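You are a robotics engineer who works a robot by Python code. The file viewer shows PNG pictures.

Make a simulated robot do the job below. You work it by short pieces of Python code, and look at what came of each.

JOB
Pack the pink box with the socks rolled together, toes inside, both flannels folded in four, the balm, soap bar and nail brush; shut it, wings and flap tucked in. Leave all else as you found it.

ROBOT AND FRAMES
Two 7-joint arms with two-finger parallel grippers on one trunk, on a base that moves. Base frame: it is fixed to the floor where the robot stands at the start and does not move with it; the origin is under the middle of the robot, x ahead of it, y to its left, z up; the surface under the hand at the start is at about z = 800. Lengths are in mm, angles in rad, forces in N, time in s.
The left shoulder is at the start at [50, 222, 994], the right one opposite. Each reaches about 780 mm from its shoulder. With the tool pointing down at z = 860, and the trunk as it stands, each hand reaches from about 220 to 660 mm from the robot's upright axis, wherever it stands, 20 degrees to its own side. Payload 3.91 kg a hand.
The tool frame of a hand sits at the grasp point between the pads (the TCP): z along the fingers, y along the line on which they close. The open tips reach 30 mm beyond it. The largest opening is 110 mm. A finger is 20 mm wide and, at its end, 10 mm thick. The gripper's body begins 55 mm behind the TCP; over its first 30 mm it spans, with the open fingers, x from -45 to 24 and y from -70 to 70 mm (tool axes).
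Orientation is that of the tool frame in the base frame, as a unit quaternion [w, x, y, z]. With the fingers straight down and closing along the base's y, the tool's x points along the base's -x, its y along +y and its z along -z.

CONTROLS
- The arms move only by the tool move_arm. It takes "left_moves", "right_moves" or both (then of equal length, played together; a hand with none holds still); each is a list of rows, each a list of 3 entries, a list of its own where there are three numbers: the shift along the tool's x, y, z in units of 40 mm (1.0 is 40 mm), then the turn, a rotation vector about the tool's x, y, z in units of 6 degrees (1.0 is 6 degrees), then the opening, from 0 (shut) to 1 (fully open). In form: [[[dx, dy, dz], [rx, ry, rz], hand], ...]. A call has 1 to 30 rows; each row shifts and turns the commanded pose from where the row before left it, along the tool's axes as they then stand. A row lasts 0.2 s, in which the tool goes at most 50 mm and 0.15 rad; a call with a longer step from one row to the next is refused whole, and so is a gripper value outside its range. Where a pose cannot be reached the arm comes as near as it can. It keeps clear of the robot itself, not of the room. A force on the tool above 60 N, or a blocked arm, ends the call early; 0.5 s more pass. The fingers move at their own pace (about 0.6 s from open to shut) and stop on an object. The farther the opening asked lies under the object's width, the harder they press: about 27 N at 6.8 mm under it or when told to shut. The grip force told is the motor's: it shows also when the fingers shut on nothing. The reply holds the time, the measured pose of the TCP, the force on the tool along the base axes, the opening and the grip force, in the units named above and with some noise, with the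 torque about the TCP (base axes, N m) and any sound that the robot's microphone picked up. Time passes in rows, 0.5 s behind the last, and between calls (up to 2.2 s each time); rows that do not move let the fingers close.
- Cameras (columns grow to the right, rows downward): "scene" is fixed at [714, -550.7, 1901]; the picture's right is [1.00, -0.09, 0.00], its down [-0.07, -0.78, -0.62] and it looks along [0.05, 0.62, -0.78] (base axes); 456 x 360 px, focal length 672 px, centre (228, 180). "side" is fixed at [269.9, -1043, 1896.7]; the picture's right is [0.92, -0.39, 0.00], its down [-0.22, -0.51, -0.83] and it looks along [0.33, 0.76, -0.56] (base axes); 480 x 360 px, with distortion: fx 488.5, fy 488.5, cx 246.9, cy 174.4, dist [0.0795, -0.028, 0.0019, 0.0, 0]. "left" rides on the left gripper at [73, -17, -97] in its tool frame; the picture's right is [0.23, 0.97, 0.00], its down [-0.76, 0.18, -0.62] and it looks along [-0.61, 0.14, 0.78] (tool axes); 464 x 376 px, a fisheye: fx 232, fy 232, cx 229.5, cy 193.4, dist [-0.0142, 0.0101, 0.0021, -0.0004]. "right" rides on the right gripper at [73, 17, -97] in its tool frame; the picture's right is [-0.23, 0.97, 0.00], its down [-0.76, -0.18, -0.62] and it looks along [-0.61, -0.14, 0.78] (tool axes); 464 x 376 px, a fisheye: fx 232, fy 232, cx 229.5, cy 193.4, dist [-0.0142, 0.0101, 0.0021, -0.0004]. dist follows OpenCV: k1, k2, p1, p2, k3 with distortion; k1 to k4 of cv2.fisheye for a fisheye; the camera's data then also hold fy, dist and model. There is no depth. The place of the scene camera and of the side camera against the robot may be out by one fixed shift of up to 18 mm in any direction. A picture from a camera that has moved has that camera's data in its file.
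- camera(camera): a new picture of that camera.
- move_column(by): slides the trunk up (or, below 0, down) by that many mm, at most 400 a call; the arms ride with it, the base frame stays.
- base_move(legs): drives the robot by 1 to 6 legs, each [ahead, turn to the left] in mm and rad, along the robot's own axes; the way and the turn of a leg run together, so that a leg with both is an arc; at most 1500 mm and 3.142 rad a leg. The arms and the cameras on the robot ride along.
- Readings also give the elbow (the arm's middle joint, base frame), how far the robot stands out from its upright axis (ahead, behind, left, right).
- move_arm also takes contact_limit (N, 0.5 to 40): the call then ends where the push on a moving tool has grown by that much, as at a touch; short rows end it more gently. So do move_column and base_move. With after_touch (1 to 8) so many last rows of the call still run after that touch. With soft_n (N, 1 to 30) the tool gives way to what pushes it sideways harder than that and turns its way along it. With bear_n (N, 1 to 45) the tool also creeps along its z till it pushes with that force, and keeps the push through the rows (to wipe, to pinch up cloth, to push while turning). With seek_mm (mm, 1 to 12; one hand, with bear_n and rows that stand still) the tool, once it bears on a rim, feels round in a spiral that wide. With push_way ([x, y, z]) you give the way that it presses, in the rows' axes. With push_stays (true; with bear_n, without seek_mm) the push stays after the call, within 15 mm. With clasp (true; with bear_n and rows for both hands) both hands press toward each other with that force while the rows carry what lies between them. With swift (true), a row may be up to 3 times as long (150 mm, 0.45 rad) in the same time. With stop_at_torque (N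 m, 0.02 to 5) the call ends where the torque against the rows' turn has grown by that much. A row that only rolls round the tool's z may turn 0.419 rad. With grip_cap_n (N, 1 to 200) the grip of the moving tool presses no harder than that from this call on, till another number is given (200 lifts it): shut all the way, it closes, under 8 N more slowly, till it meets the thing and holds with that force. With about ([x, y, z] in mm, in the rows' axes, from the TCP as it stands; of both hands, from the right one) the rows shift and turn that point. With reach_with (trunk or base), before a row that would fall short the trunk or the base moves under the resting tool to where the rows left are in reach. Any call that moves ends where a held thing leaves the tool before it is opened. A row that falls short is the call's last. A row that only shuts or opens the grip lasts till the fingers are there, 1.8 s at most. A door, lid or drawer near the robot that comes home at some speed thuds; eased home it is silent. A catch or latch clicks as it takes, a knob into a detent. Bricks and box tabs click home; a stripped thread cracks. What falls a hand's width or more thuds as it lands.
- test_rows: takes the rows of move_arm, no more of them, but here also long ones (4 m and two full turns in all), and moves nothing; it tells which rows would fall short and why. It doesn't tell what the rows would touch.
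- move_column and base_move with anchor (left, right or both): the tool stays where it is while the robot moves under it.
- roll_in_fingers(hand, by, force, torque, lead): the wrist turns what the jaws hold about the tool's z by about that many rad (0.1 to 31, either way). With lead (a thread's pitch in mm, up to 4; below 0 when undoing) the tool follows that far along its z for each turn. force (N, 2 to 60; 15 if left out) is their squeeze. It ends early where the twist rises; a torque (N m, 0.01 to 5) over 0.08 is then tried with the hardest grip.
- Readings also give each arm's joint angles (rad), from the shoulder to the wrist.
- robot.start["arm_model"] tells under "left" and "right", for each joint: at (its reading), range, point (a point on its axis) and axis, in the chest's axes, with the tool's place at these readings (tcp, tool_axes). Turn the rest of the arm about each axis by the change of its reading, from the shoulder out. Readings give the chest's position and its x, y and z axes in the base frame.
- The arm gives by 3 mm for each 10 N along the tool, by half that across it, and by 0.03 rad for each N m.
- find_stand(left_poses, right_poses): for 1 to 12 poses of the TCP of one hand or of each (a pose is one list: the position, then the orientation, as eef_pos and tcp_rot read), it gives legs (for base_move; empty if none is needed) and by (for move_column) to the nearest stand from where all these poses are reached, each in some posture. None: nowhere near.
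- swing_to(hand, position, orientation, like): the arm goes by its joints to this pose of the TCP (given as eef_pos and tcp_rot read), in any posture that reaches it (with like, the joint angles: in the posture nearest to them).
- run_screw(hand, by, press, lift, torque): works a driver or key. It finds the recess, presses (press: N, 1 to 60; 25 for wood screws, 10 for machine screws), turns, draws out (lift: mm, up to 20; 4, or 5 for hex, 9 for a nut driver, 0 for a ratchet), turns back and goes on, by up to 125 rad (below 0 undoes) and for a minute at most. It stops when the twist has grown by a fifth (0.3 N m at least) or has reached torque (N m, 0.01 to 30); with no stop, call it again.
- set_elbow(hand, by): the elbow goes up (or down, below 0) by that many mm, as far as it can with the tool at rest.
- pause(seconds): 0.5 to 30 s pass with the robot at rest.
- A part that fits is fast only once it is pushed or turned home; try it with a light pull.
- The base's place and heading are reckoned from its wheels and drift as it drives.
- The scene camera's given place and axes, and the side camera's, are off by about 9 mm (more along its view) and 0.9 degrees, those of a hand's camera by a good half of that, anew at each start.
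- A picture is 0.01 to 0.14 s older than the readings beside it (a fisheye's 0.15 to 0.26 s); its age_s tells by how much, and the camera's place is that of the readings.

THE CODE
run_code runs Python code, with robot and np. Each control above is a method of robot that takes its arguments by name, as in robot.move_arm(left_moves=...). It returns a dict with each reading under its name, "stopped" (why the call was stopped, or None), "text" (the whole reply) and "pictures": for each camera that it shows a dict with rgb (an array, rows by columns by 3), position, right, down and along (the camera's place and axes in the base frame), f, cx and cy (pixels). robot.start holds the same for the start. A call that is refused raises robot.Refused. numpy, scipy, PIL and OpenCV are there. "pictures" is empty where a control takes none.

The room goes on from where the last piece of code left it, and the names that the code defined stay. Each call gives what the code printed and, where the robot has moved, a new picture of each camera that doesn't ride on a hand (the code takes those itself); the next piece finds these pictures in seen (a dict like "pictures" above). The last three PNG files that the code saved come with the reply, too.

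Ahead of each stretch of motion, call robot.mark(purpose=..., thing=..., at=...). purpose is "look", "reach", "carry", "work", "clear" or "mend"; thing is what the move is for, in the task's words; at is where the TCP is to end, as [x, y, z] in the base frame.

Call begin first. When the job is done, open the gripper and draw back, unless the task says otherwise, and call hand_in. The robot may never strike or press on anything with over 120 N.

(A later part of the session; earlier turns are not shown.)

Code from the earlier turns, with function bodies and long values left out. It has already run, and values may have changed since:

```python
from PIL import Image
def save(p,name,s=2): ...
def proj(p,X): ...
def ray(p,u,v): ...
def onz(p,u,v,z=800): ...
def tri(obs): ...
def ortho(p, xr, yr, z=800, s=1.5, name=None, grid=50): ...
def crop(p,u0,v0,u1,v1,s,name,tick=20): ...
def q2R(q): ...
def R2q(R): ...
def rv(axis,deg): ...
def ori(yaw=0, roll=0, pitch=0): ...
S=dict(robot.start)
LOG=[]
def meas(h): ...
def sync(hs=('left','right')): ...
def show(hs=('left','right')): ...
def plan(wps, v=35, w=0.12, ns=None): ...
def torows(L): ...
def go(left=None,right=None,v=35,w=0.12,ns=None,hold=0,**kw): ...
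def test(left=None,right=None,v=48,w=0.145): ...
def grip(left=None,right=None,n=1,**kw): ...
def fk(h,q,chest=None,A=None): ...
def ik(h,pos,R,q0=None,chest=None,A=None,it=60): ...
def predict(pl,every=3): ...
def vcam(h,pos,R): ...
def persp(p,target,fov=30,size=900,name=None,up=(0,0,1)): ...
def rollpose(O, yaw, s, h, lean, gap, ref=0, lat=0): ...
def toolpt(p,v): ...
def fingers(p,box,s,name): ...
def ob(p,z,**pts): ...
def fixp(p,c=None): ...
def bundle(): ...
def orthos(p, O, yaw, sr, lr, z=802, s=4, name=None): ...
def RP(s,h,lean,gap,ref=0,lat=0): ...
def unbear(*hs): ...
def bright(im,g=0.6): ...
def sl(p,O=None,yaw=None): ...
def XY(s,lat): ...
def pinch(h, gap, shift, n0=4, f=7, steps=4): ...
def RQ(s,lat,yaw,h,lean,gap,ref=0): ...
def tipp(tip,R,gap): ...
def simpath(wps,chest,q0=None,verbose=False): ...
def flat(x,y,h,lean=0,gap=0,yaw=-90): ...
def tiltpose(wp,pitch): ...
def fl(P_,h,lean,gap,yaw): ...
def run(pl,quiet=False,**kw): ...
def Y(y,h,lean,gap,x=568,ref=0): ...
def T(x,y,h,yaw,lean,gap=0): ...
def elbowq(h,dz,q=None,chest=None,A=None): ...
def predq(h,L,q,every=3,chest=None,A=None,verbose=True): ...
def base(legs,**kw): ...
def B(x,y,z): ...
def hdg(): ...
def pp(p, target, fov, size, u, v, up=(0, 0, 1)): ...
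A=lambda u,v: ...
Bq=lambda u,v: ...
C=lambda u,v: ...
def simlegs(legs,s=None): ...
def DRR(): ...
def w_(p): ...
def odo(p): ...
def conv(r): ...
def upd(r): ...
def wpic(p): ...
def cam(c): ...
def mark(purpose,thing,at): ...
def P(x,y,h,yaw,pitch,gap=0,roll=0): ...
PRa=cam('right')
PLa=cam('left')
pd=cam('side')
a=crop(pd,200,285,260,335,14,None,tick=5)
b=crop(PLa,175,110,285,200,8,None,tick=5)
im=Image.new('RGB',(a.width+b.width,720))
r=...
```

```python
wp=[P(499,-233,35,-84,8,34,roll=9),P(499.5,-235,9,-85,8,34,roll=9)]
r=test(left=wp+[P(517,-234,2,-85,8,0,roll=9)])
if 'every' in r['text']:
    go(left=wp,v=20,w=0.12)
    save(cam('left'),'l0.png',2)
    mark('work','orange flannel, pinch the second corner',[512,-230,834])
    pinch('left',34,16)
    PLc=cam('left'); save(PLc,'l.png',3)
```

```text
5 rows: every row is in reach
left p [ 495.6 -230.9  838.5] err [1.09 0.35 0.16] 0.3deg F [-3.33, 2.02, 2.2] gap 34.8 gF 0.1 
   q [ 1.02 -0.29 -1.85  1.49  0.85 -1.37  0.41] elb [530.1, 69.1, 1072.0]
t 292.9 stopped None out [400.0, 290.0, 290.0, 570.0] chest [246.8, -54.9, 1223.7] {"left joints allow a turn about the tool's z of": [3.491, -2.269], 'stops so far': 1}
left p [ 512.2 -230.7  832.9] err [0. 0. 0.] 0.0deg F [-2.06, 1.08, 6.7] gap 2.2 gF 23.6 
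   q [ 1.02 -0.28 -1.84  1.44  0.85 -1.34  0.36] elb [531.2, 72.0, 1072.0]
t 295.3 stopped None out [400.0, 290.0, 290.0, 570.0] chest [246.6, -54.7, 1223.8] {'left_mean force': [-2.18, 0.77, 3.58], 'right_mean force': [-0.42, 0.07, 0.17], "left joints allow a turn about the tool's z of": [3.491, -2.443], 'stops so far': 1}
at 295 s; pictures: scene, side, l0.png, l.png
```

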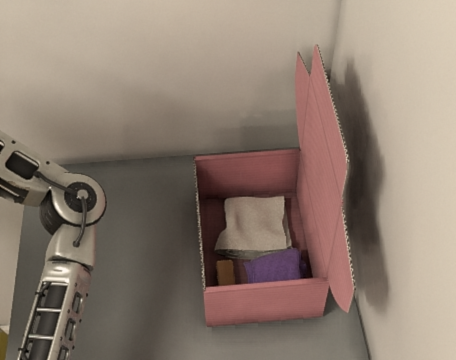

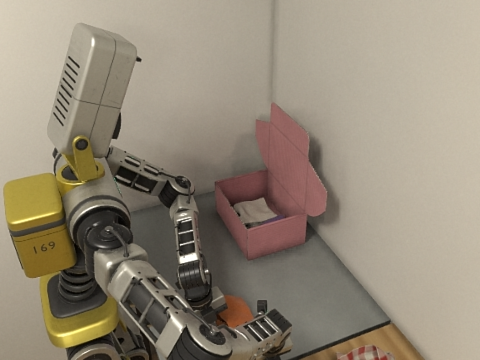

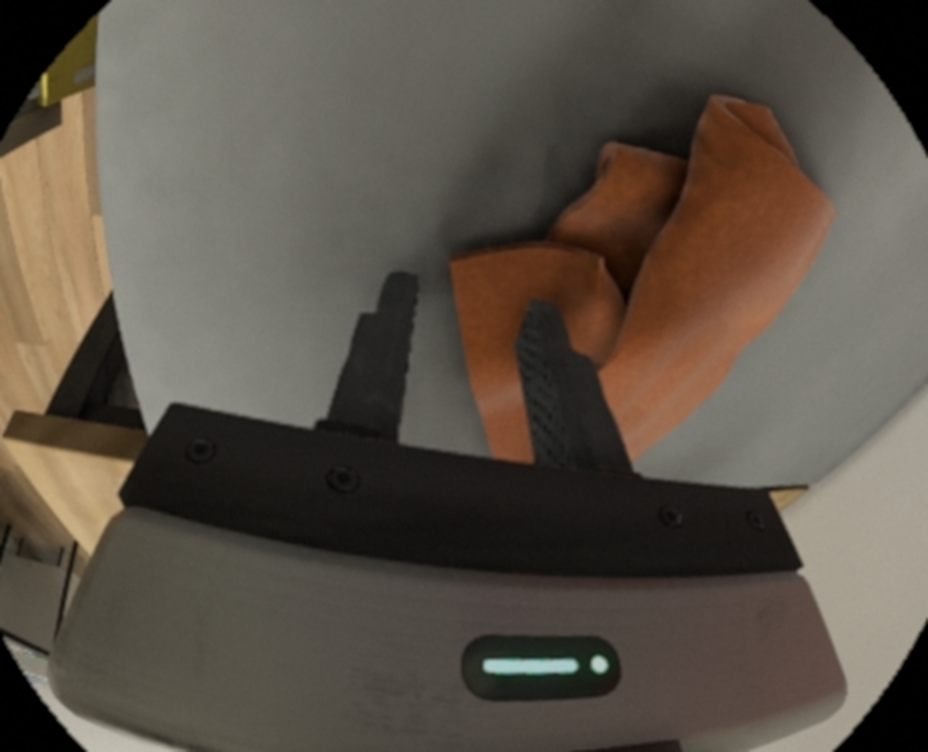

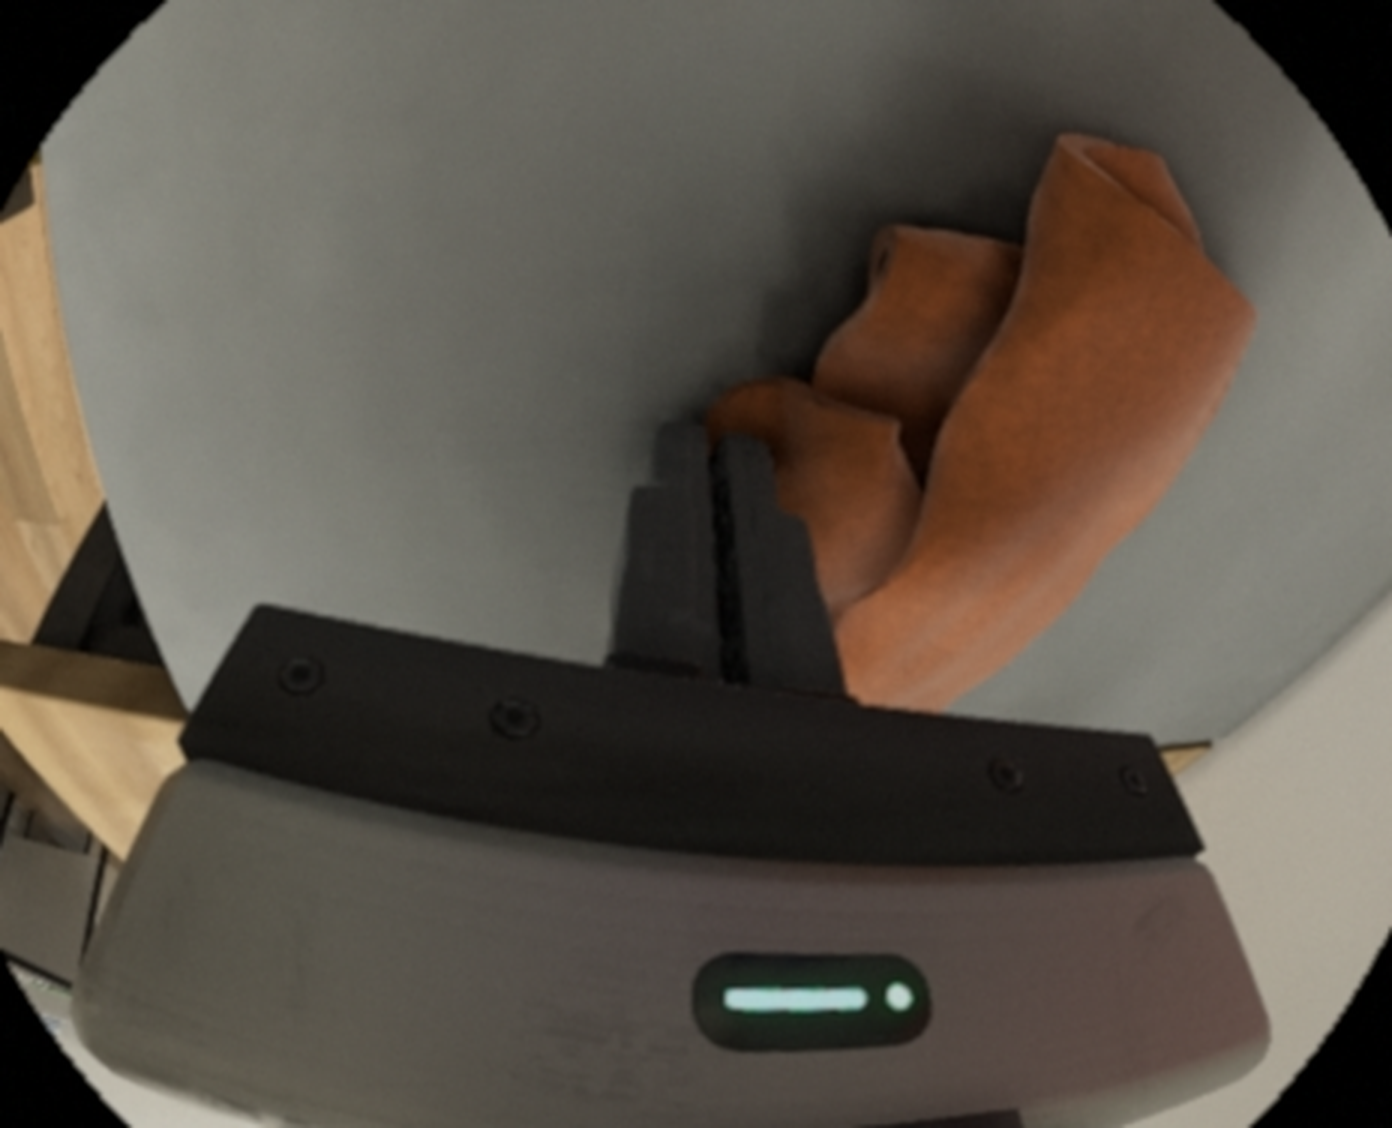

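```python
LW=[P(517,-208,55,-90,4,0,roll=5),P(520,-165,145,-100,0),P(522,-120,225,-108,0),P(522,-95,272,-111,0)]
RW=[P(582,-368,68,-135,-8),P(560,-343,155,-190,0),P(535,-312,230,-240,0),P(522,-295,272,-270,0)]
pl=plan({'left':LW,'right':RW},32,0.14); predict(pl,5)
mark('work','orange flannel, lift it by two corners',[522,-95,1103])
go(left=LW[:1],right=RW[:1],v=25,w=0.14)
save(cam('left'),'l.png',2)
```

```text
left 0 q [ 1.01 -0.28 -1.84  1.43  0.85 -1.33  0.36] e 0.000 elb [ 530.   71. 1071.] wr [ 480. -207. 1015.]
left 5 q [ 1.11 -0.22 -1.75  1.56  1.   -1.45  0.27] e 0.001 elb [ 549.   87. 1093.] wr [ 495. -195. 1065.]
left 10 q [ 1.22 -0.16 -1.63  1.69  1.19 -1.59  0.15] e 0.001 elb [ 567.  106. 1123.] wr [ 511. -177. 1127.]
left 15 q [ 1.33 -0.08 -1.5   1.81  1.36 -1.72  0.06] e 0.001 elb [ 581.  130. 1155.] wr [ 521. -150. 1192.]
left 20 q [ 1.43  0.01 -1.36  1.94  1.51 -1.82 -0.01] e 0.001 elb [ 589.  158. 1185.] wr [ 522. -115. 1255.]
left 23 q [ 1.48  0.06 -1.27  1.98  1.61 -1.88 -0.04] e 0.001 elb [ 591.  171. 1203.] wr [ 522.  -95. 1292.]
right 0 q [ 1.43  1.33 -2.09  1.85 -1.46  0.8  -1.18] e 0.000 elb [ 390. -560. 1202.] wr [ 590. -440. 1032.]
right 5 q [ 1.53  1.41 -2.08  2.11 -1.85  0.95 -0.12] e 0.000 elb [ 370. -566. 1211.] wr [ 563. -398. 1077.]
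right 10 q [ 1.63  1.4  -1.98  2.26 -1.82  1.24  0.69] e 0.000 elb [ 372. -565. 1220.] wr [ 559. -361. 1137.]
right 15 q [ 1.76  1.37 -1.87  2.36 -1.63  1.46  1.47] e 0.000 elb [ 381. -563. 1233.] wr [ 552. -333. 1201.]
right 20 q [ 1.9   1.33 -1.76  2.45 -1.42  1.6   2.28] e 0.001 elb [ 390. -559. 1249.] wr [ 532. -308. 1259.]
right 23 q [ 1.99  1.29 -1.7   2.46 -1.29  1.65  2.77] e 0.001 elb [ 399. -555. 1263.] wr [ 522. -295. 1292.]
left p [ 514.2 -205.3  886.6] err [0. 0. 0.] 0.0deg F [-1.77, 0.97, 2.0] gap 0.0 gF 12.5 
   q [ 1.12 -0.21 -1.72  1.59  1.03 -1.48  0.26] elb [552.0, 91.3, 1096.0]
right p [ 579.9 -371.1  898.6] err [0. 0. 0.] 0.0deg F [-0.19, 0.21, -0.6] gap 3.6 gF 27.3 
   q [ 1.5   1.41 -2.02  2.14 -1.89  1.01  0.04] elb [369.7, -566.5, 1210.0]
t 296.9 stopped stopped in row 6 (left hand): the held thing left the tool; the commanded pose is now the measured one out [410.0, 290.0, 290.0, 580.0] chest [246.9, -55.0, 1223.7] {"left joints allow a turn about the tool's z of": [3.316, -3.142], "right joints allow a turn about the tool's z of": [2.967, -2.967], 'stops so far': 1, 'stopped in row 6 (left hand)': 'the held thing left the tool; the commanded pose is now the measured one'}
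at 297 s; pictures: scene, side, l.png
```

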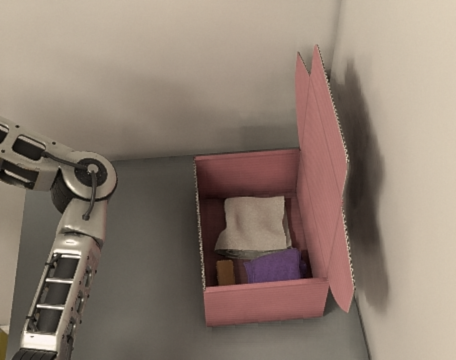

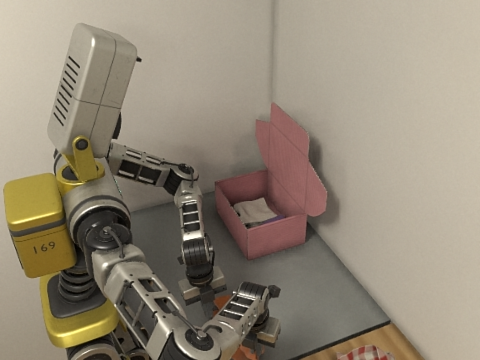

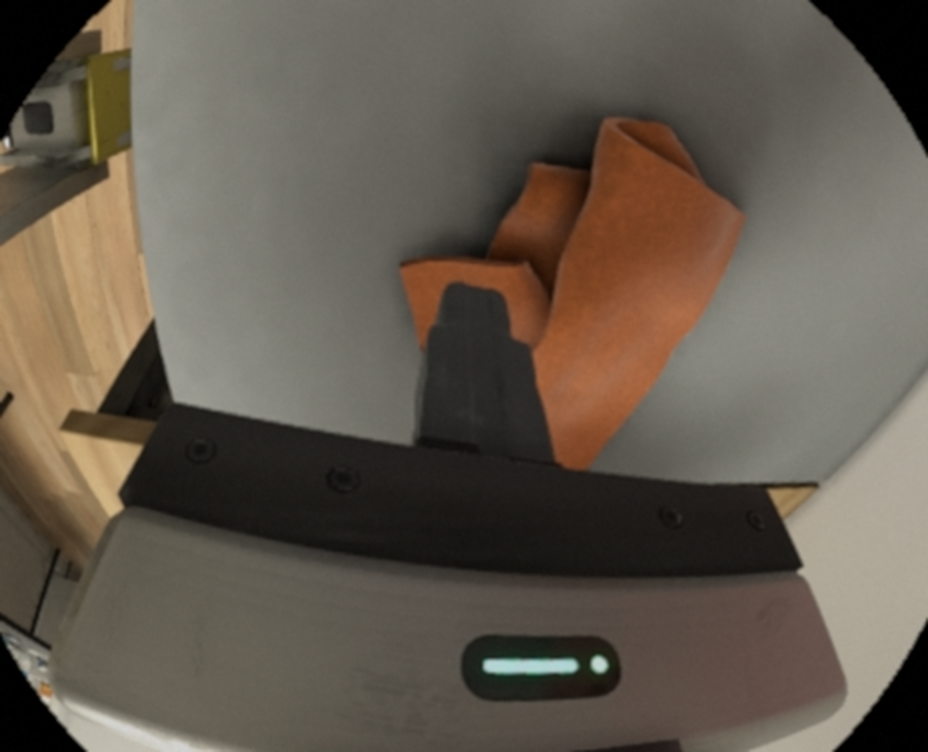

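```python
PLd=cam('left'); PRd=cam('right'); save(PRd,'r.png',2)
a=ortho(PLd,(460,660),(-300,-100),z=810,s=4,grid=20); b=ortho(PRd,(460,660),(-380,-180),z=810,s=4,grid=20)
im=Image.new('RGB',(a.width*2,a.height)); im.paste(a,(0,0)); im.paste(b,(a.width,0)); im.save('o.png')
crop(PLd,190,50,380,240,5,'a.png',tick=10)
print(PLd['position'],PRd['position'])
```

```text
[ 487.38 -128.52  980.04] [ 632.86 -343.9  1001.91]
at 297 s; pictures: r.png, o.png, a.png
```

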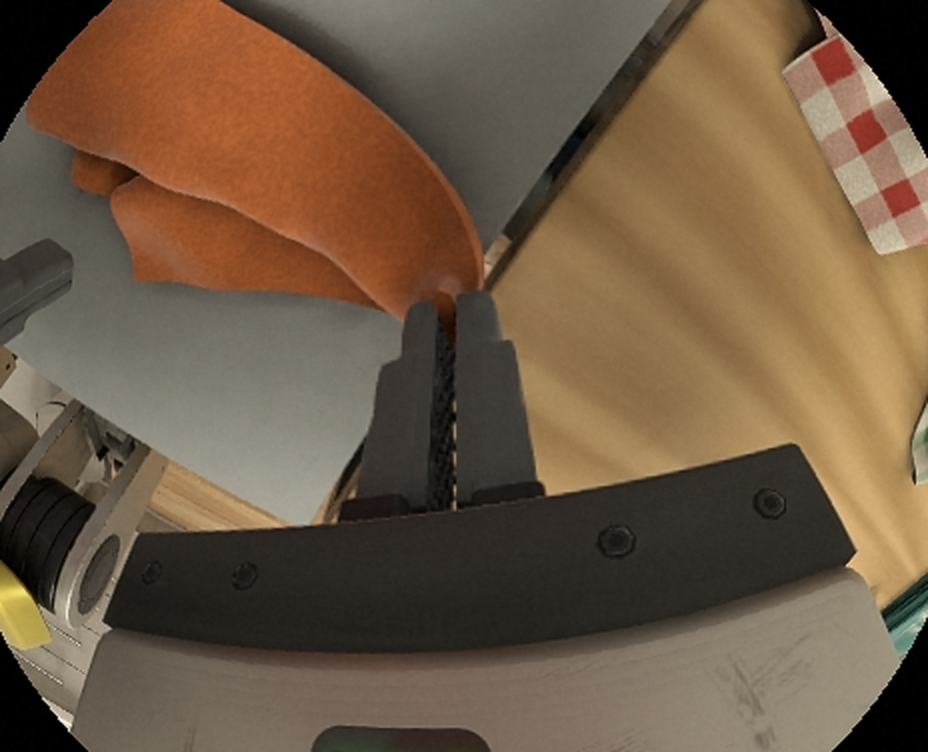

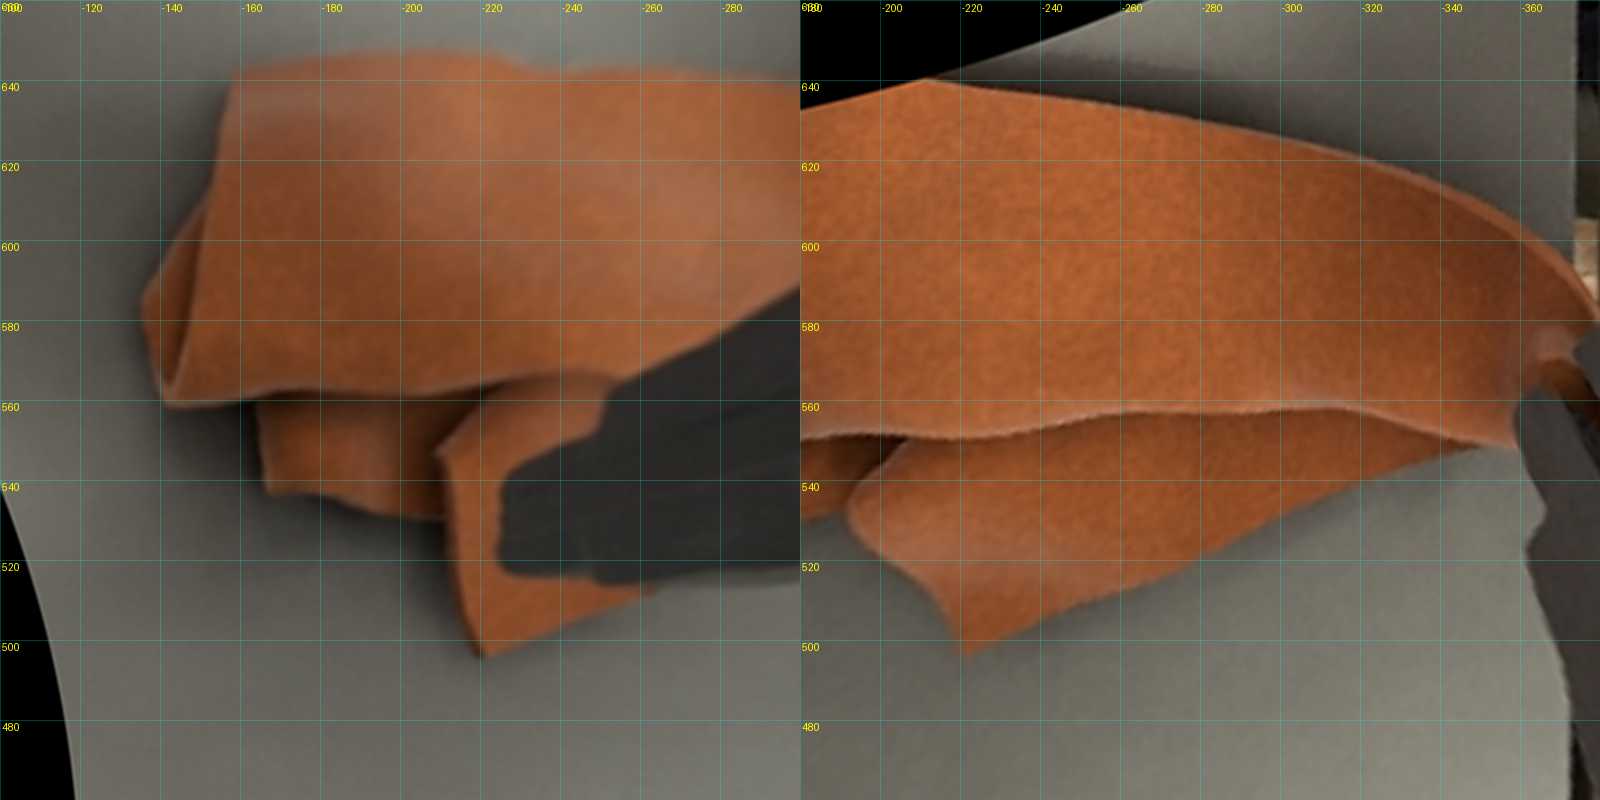

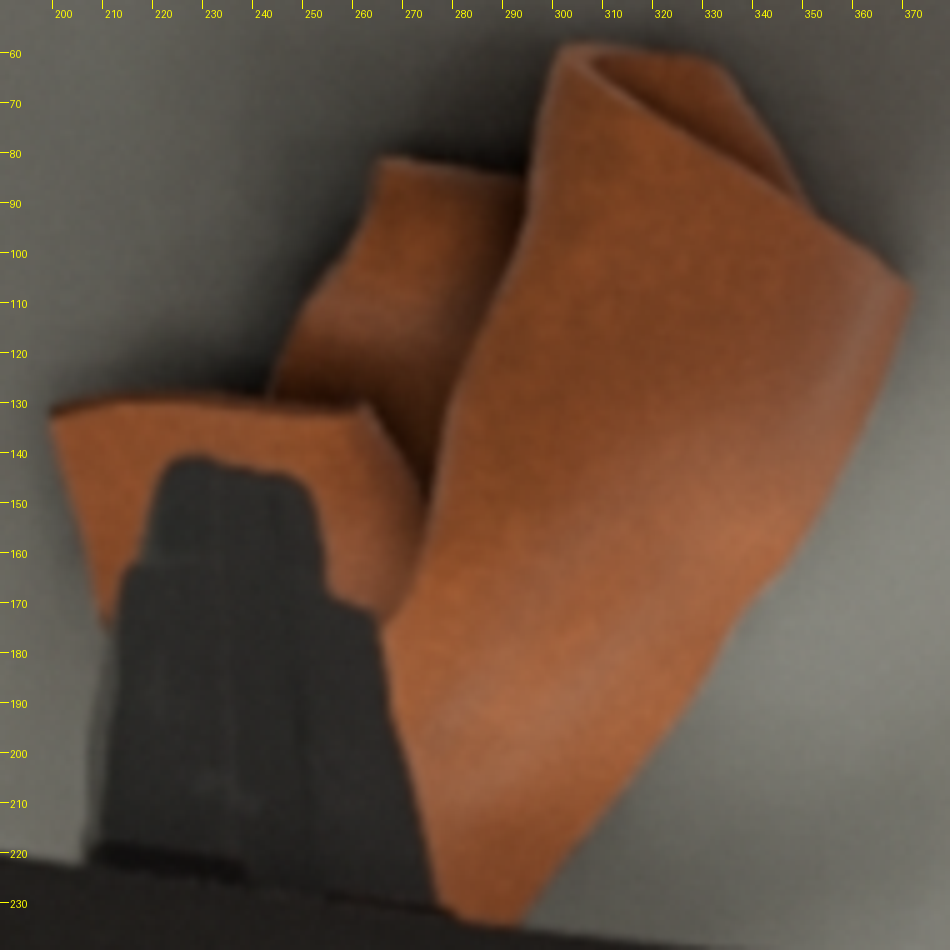

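```python
mark('mend','orange flannel, second corner again',[520,-228,833])
for pit in (2,4,6):
    wp=[P(513,-228,48,-74,pit,38,roll=5),P(514,-234,9,-70,pit,38,roll=5)]
    r=test(left=wp+[P(514,-234,1,-70,pit,38,roll=5),P(526,-230,0,-70,pit,0,roll=5)])
    if 'every' in r['text']: break
if 'every' in r['text']:
    go(left=wp,ns=[4,3])
    save(cam('left'),'l0.png',2)
    pinch('left',38,13)
    PLc=cam('left'); save(PLc,'l.png',3); save(cam('right'),'r.png',2)
```

```text
4 rows: every row is in reach
left p [ 510.8 -234.1  839.2] err [-0.39 -0.19  0.33] 0.3deg F [-1.24, -1.16, 1.9] gap 37.8 gF 0.3 
   q [ 0.99 -0.35 -1.76  1.3   0.94 -1.48  0.51] elb [520.4, 50.4, 1070.0]
t 298.9 stopped None out [410.0, 290.0, 290.0, 580.0] chest [246.8, -54.9, 1223.7] {"left joints allow a turn about the tool's z of": [3.491, -2.793], 'stops so far': 1}
left p [ 522.3 -230.2  836.9] err [0. 0. 0.] 0.0deg F [-3.31, -0.18, 6.5] gap 4.2 gF 10.0 
   q [ 0.99 -0.33 -1.76  1.3   0.94 -1.46  0.48] elb [523.7, 56.3, 1070.0]
t 301.3 stopped None out [410.0, 290.0, 290.0, 580.0] chest [246.5, -54.8, 1223.7] {'left_mean force': [-3.37, -0.19, 6.67], 'right_mean force': [-0.35, 0.45, -0.7], "left joints allow a turn about the tool's z of": [3.491, -2.793], 'stops so far': 1}
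at 301 s; pictures: scene, side, l0.png, l.png, r.png
```

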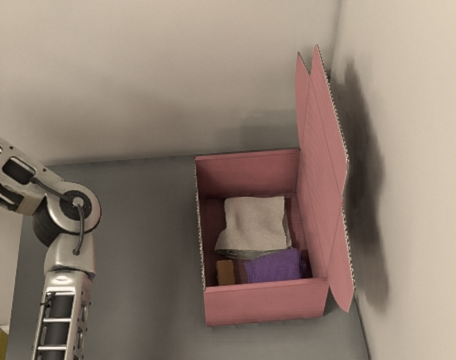

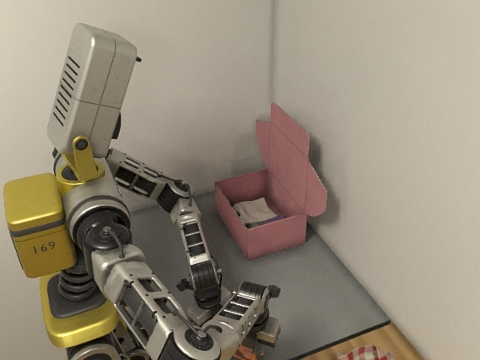

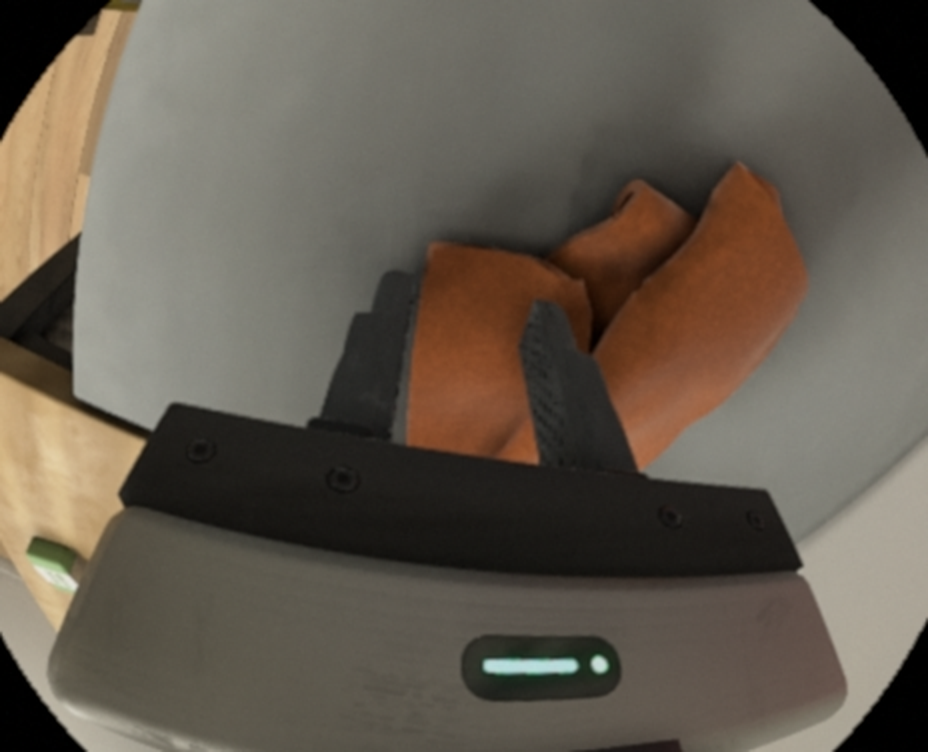

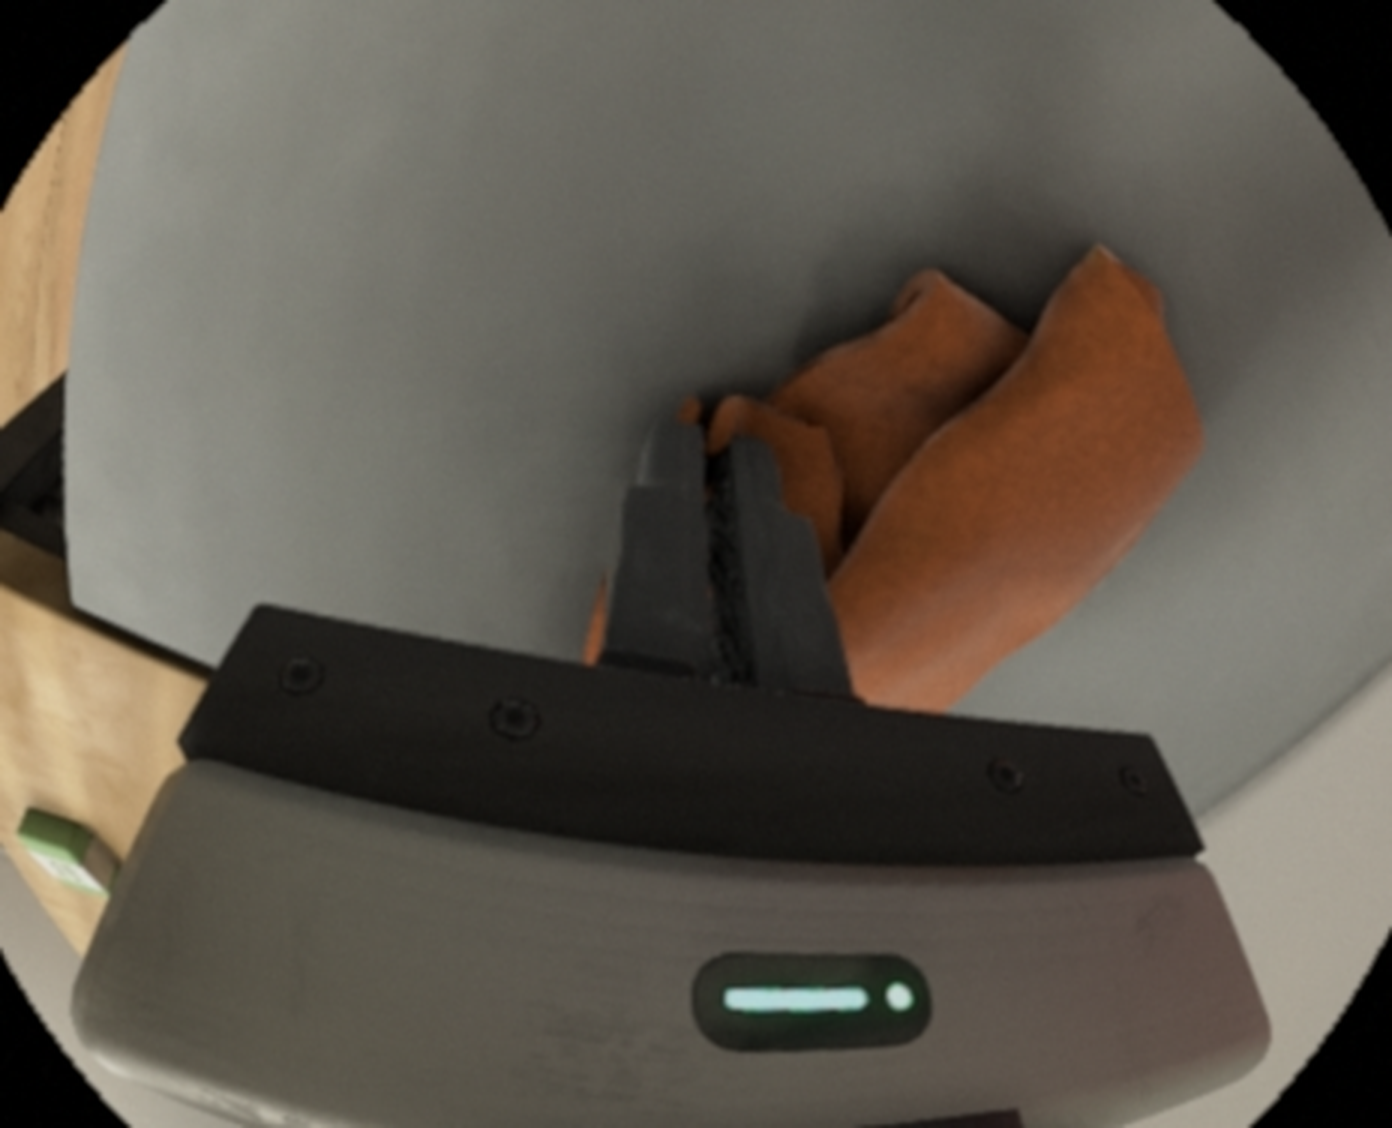

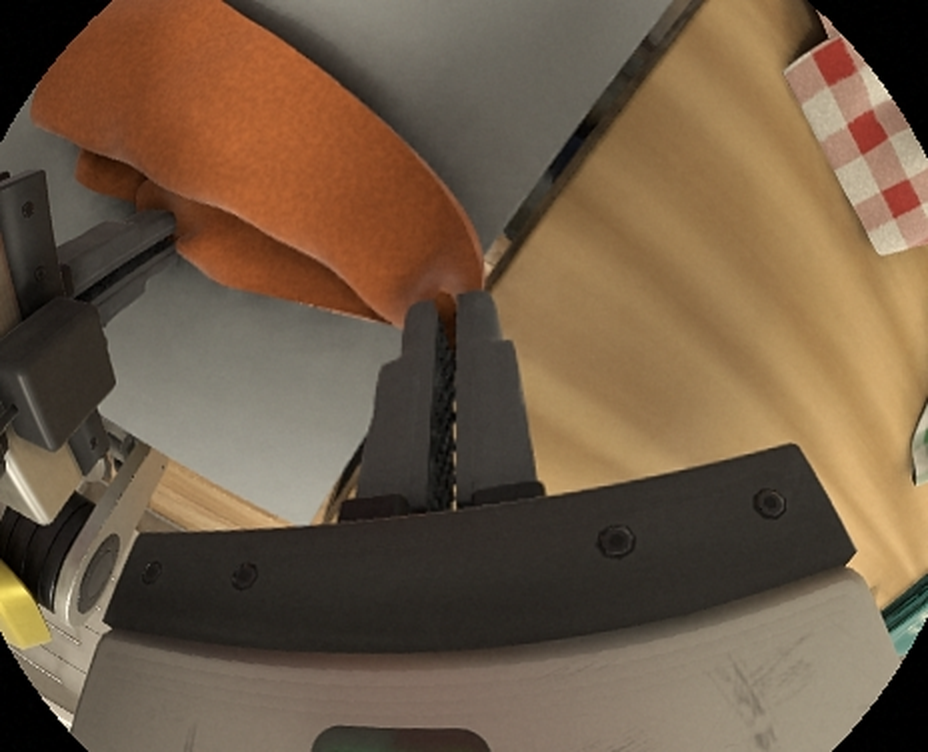

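```python
grip(left=0,n=1)
PLc=cam('left'); crop(PLc,200,110,300,230,8,'a.png',tick=10)
PRd=cam('right'); crop(PRd,50,80,130,160,10,'b.png',tick=10)
```

```text
left p [ 522.3 -230.2  836.9] err [-0.31  0.03  3.18] 0.1deg F [-3.41, -0.18, 6.5] gap 4.2 gF 9.6 
   q [ 0.99 -0.33 -1.76  1.3   0.94 -1.46  0.48] elb [523.7, 56.3, 1070.0]
t 301.6 stopped None out [410.0, 290.0, 290.0, 580.0] chest [246.5, -54.8, 1223.7] {'left_mean force': [-3.38, -0.18, 6.56], 'right_mean force': [-0.34, 0.47, -0.69], "left joints allow a turn about the tool's z of": [3.491, -2.793], 'stops so far': 1}
at 302 s; pictures: scene, side, a.png, b.png
```

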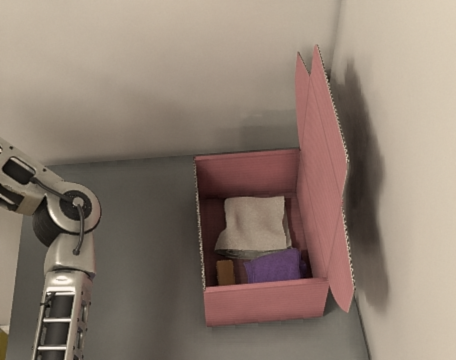

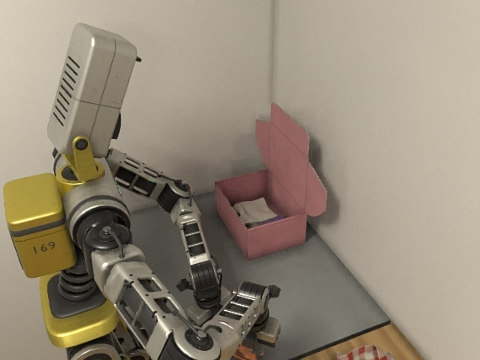

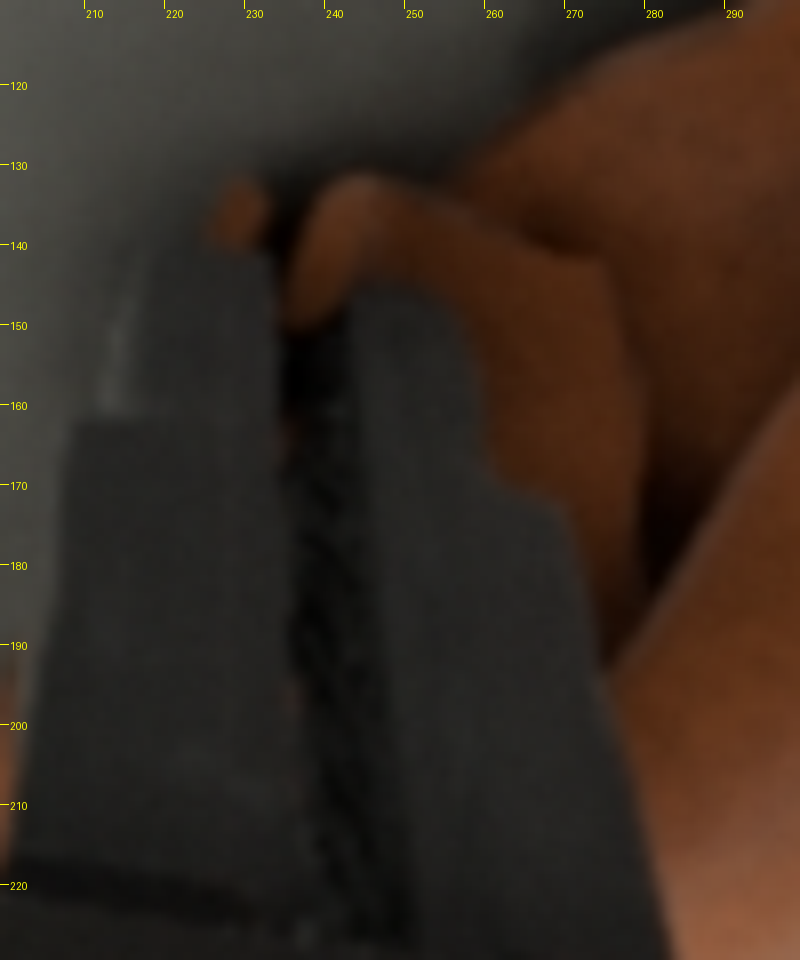

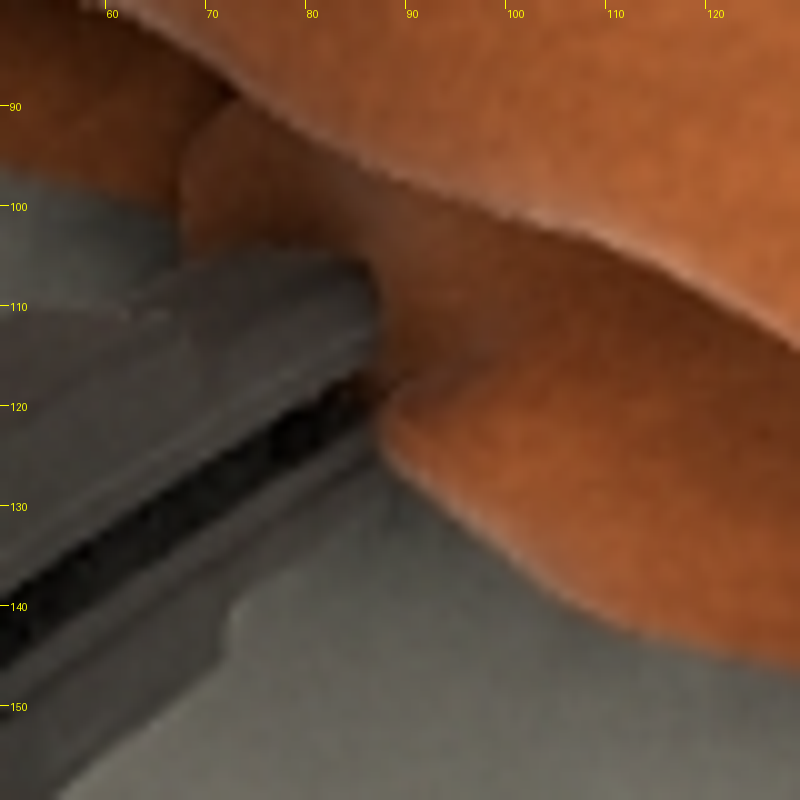

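```python
grip(left=0,n=2,grip_cap_n=27)
print(LOG[-1]['text'][-400:])
PLc=cam('left'); crop(PLc,200,110,300,230,8,'a.png',tick=10)
```

```text
left p [ 522.3 -230.2  836.9] err [-0.31  0.03  3.18] 0.1deg F [-3.41, -0.18, 6.6] gap 4.2 gF 9.6 
   q [ 0.99 -0.33 -1.76  1.3   0.94 -1.46  0.48] elb [523.7, 56.3, 1070.0]
t 302.1 stopped None out [410.0, 290.0, 290.0, 580.0] chest [246.5, -54.8, 1223.7] {'left_mean force': [-3.38, -0.19, 6.57], 'right_mean force': [-0.34, 0.46, -0.69], "left joints allow a turn about the tool's z of": [3.491, -2.793], 'stops so far': 1}
3, -1.887, 1.011, 0.037]
right_elbow: [379.0, -554.0, 1210.0]
left joints allow a turn about the tool's z of: [3.491, -2.793]
trunk travel left (down, up): [-466.0, 17.0]
robot x, y, heading: [240.6, -48.8, 0.054]
stands out: [410.0, 290.0, 290.0, 580.0]
chest position: [237.1, -47.2, 1223.7]
chest axes: [[0.9987, 0.0517, 0.0004], [-0.0517, 0.9987, -0.0001], [-0.0004, 0.0001, 1.0]]
stops so far: 1
at 302 s; pictures: scene, side, a.png
```

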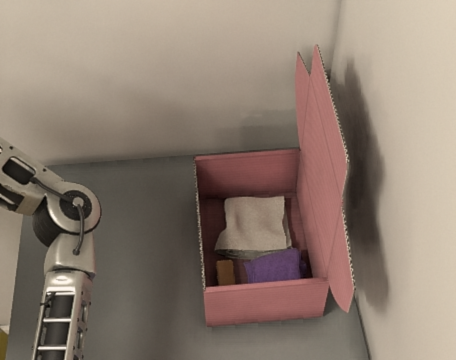

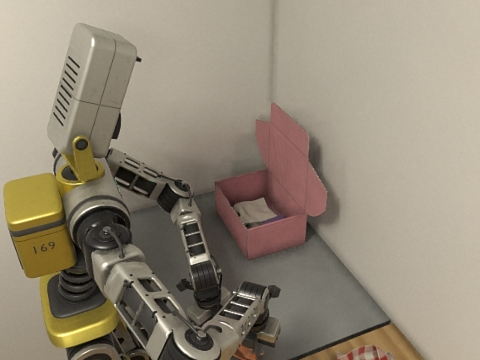

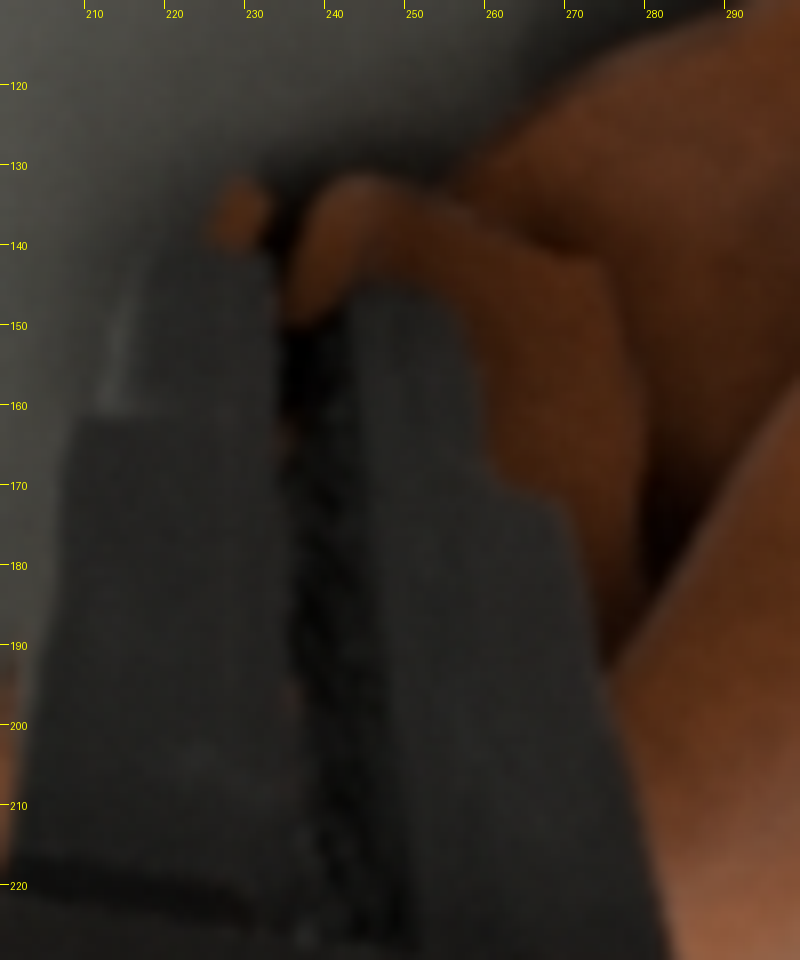

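```python
mark('work','orange flannel, lift it by two corners',[522,-95,1103])
go(left=[P(524,-218,62,-78,2,0,roll=3)],v=14,grip_cap_n=200)
PLc=cam('left'); save(PLc,'l.png',2); save(cam('right'),'r.png',2)
```

```text
left p [ 522.8 -216.7  893.4] err [0.55 0.6  1.46] 0.4deg F [-1.98, 0.57, -0.3] gap 3.6 gF 8.3 
   q [ 1.09 -0.27 -1.66  1.47  1.04 -1.57  0.38] elb [543.3, 73.6, 1091.0]
t 303.5 stopped None out [410.0, 290.0, 290.0, 580.0] chest [246.8, -54.9, 1223.7] {"left joints allow a turn about the tool's z of": [3.491, -2.967], 'stops so far': 1}
at 303 s; pictures: scene, side, l.png, r.png
```

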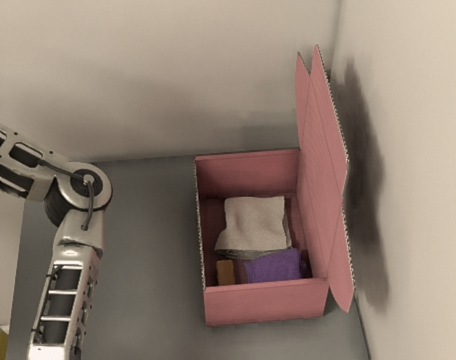

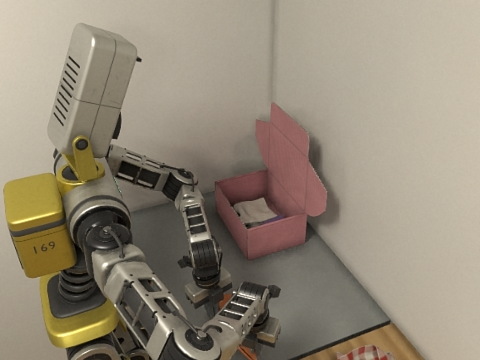

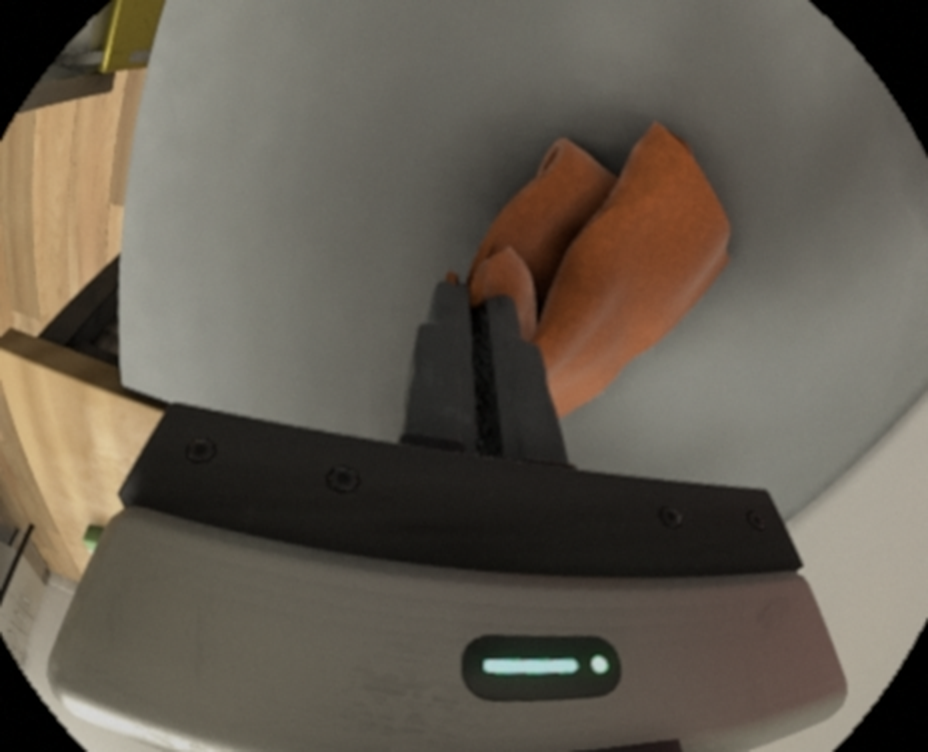

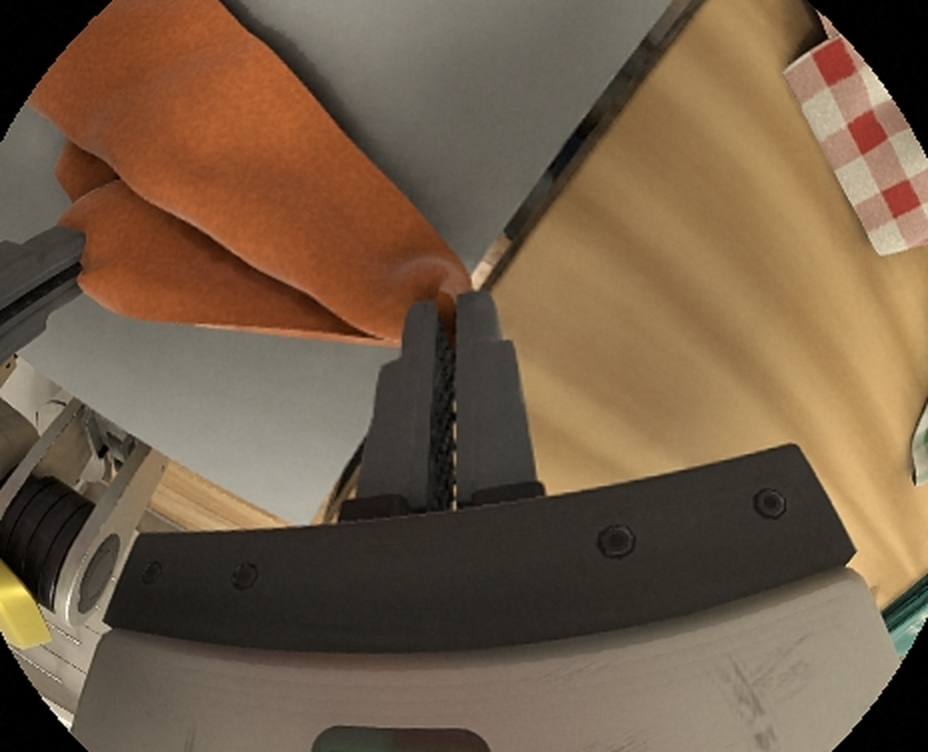

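```python
LW=[P(525,-168,145,-85,0),P(528,-125,225,-90,0),P(530,-100,275,-92,0)]
RW=[P(562,-343,150,-190,0),P(540,-314,228,-238,0),P(530,-297,275,-268,0)]
r=test(left=LW,right=RW)
if 'every' in r['text']:
    go(left=LW,right=RW,v=25,w=0.13)
    save(cam('left'),'l.png',2); save(cam('right'),'r.png',2); pd=cam('side'); crop(pd,130,160,300,360,5,'d.png')
```

```text
17 rows: every row is in reach
left p [ 531.9 -101.1 1107.4] err [ 1.9 -1.1  2.4] 0.5deg F [-1.37, 0.75, 0.4] gap 3.6 gF 8.2 
   q [ 1.64  0.08 -1.38  1.92  1.71 -1.73  0.24] elb [591.1, 175.9, 1250.0]
right p [ 530.6 -296.8 1105.1] err [0.6 0.2 0.1] 0.2deg F [0.01, 0.4, -0.2] gap 3.6 gF 26.7 
   q [ 1.94  1.28 -1.65  2.43 -1.29  1.66  2.71] elb [402.2, -554.7, 1262.0]
t 307.6 stopped None out [400.0, 290.0, 290.0, 560.0] chest [246.9, -54.9, 1225.8] {"left joints allow a turn about the tool's z of": [3.142, -2.793], "right joints allow a turn about the tool's z of": [0.175, -5.76], 'stops so far': 1}
at 309 s; pictures: scene, side, l.png, r.png, d.png
```

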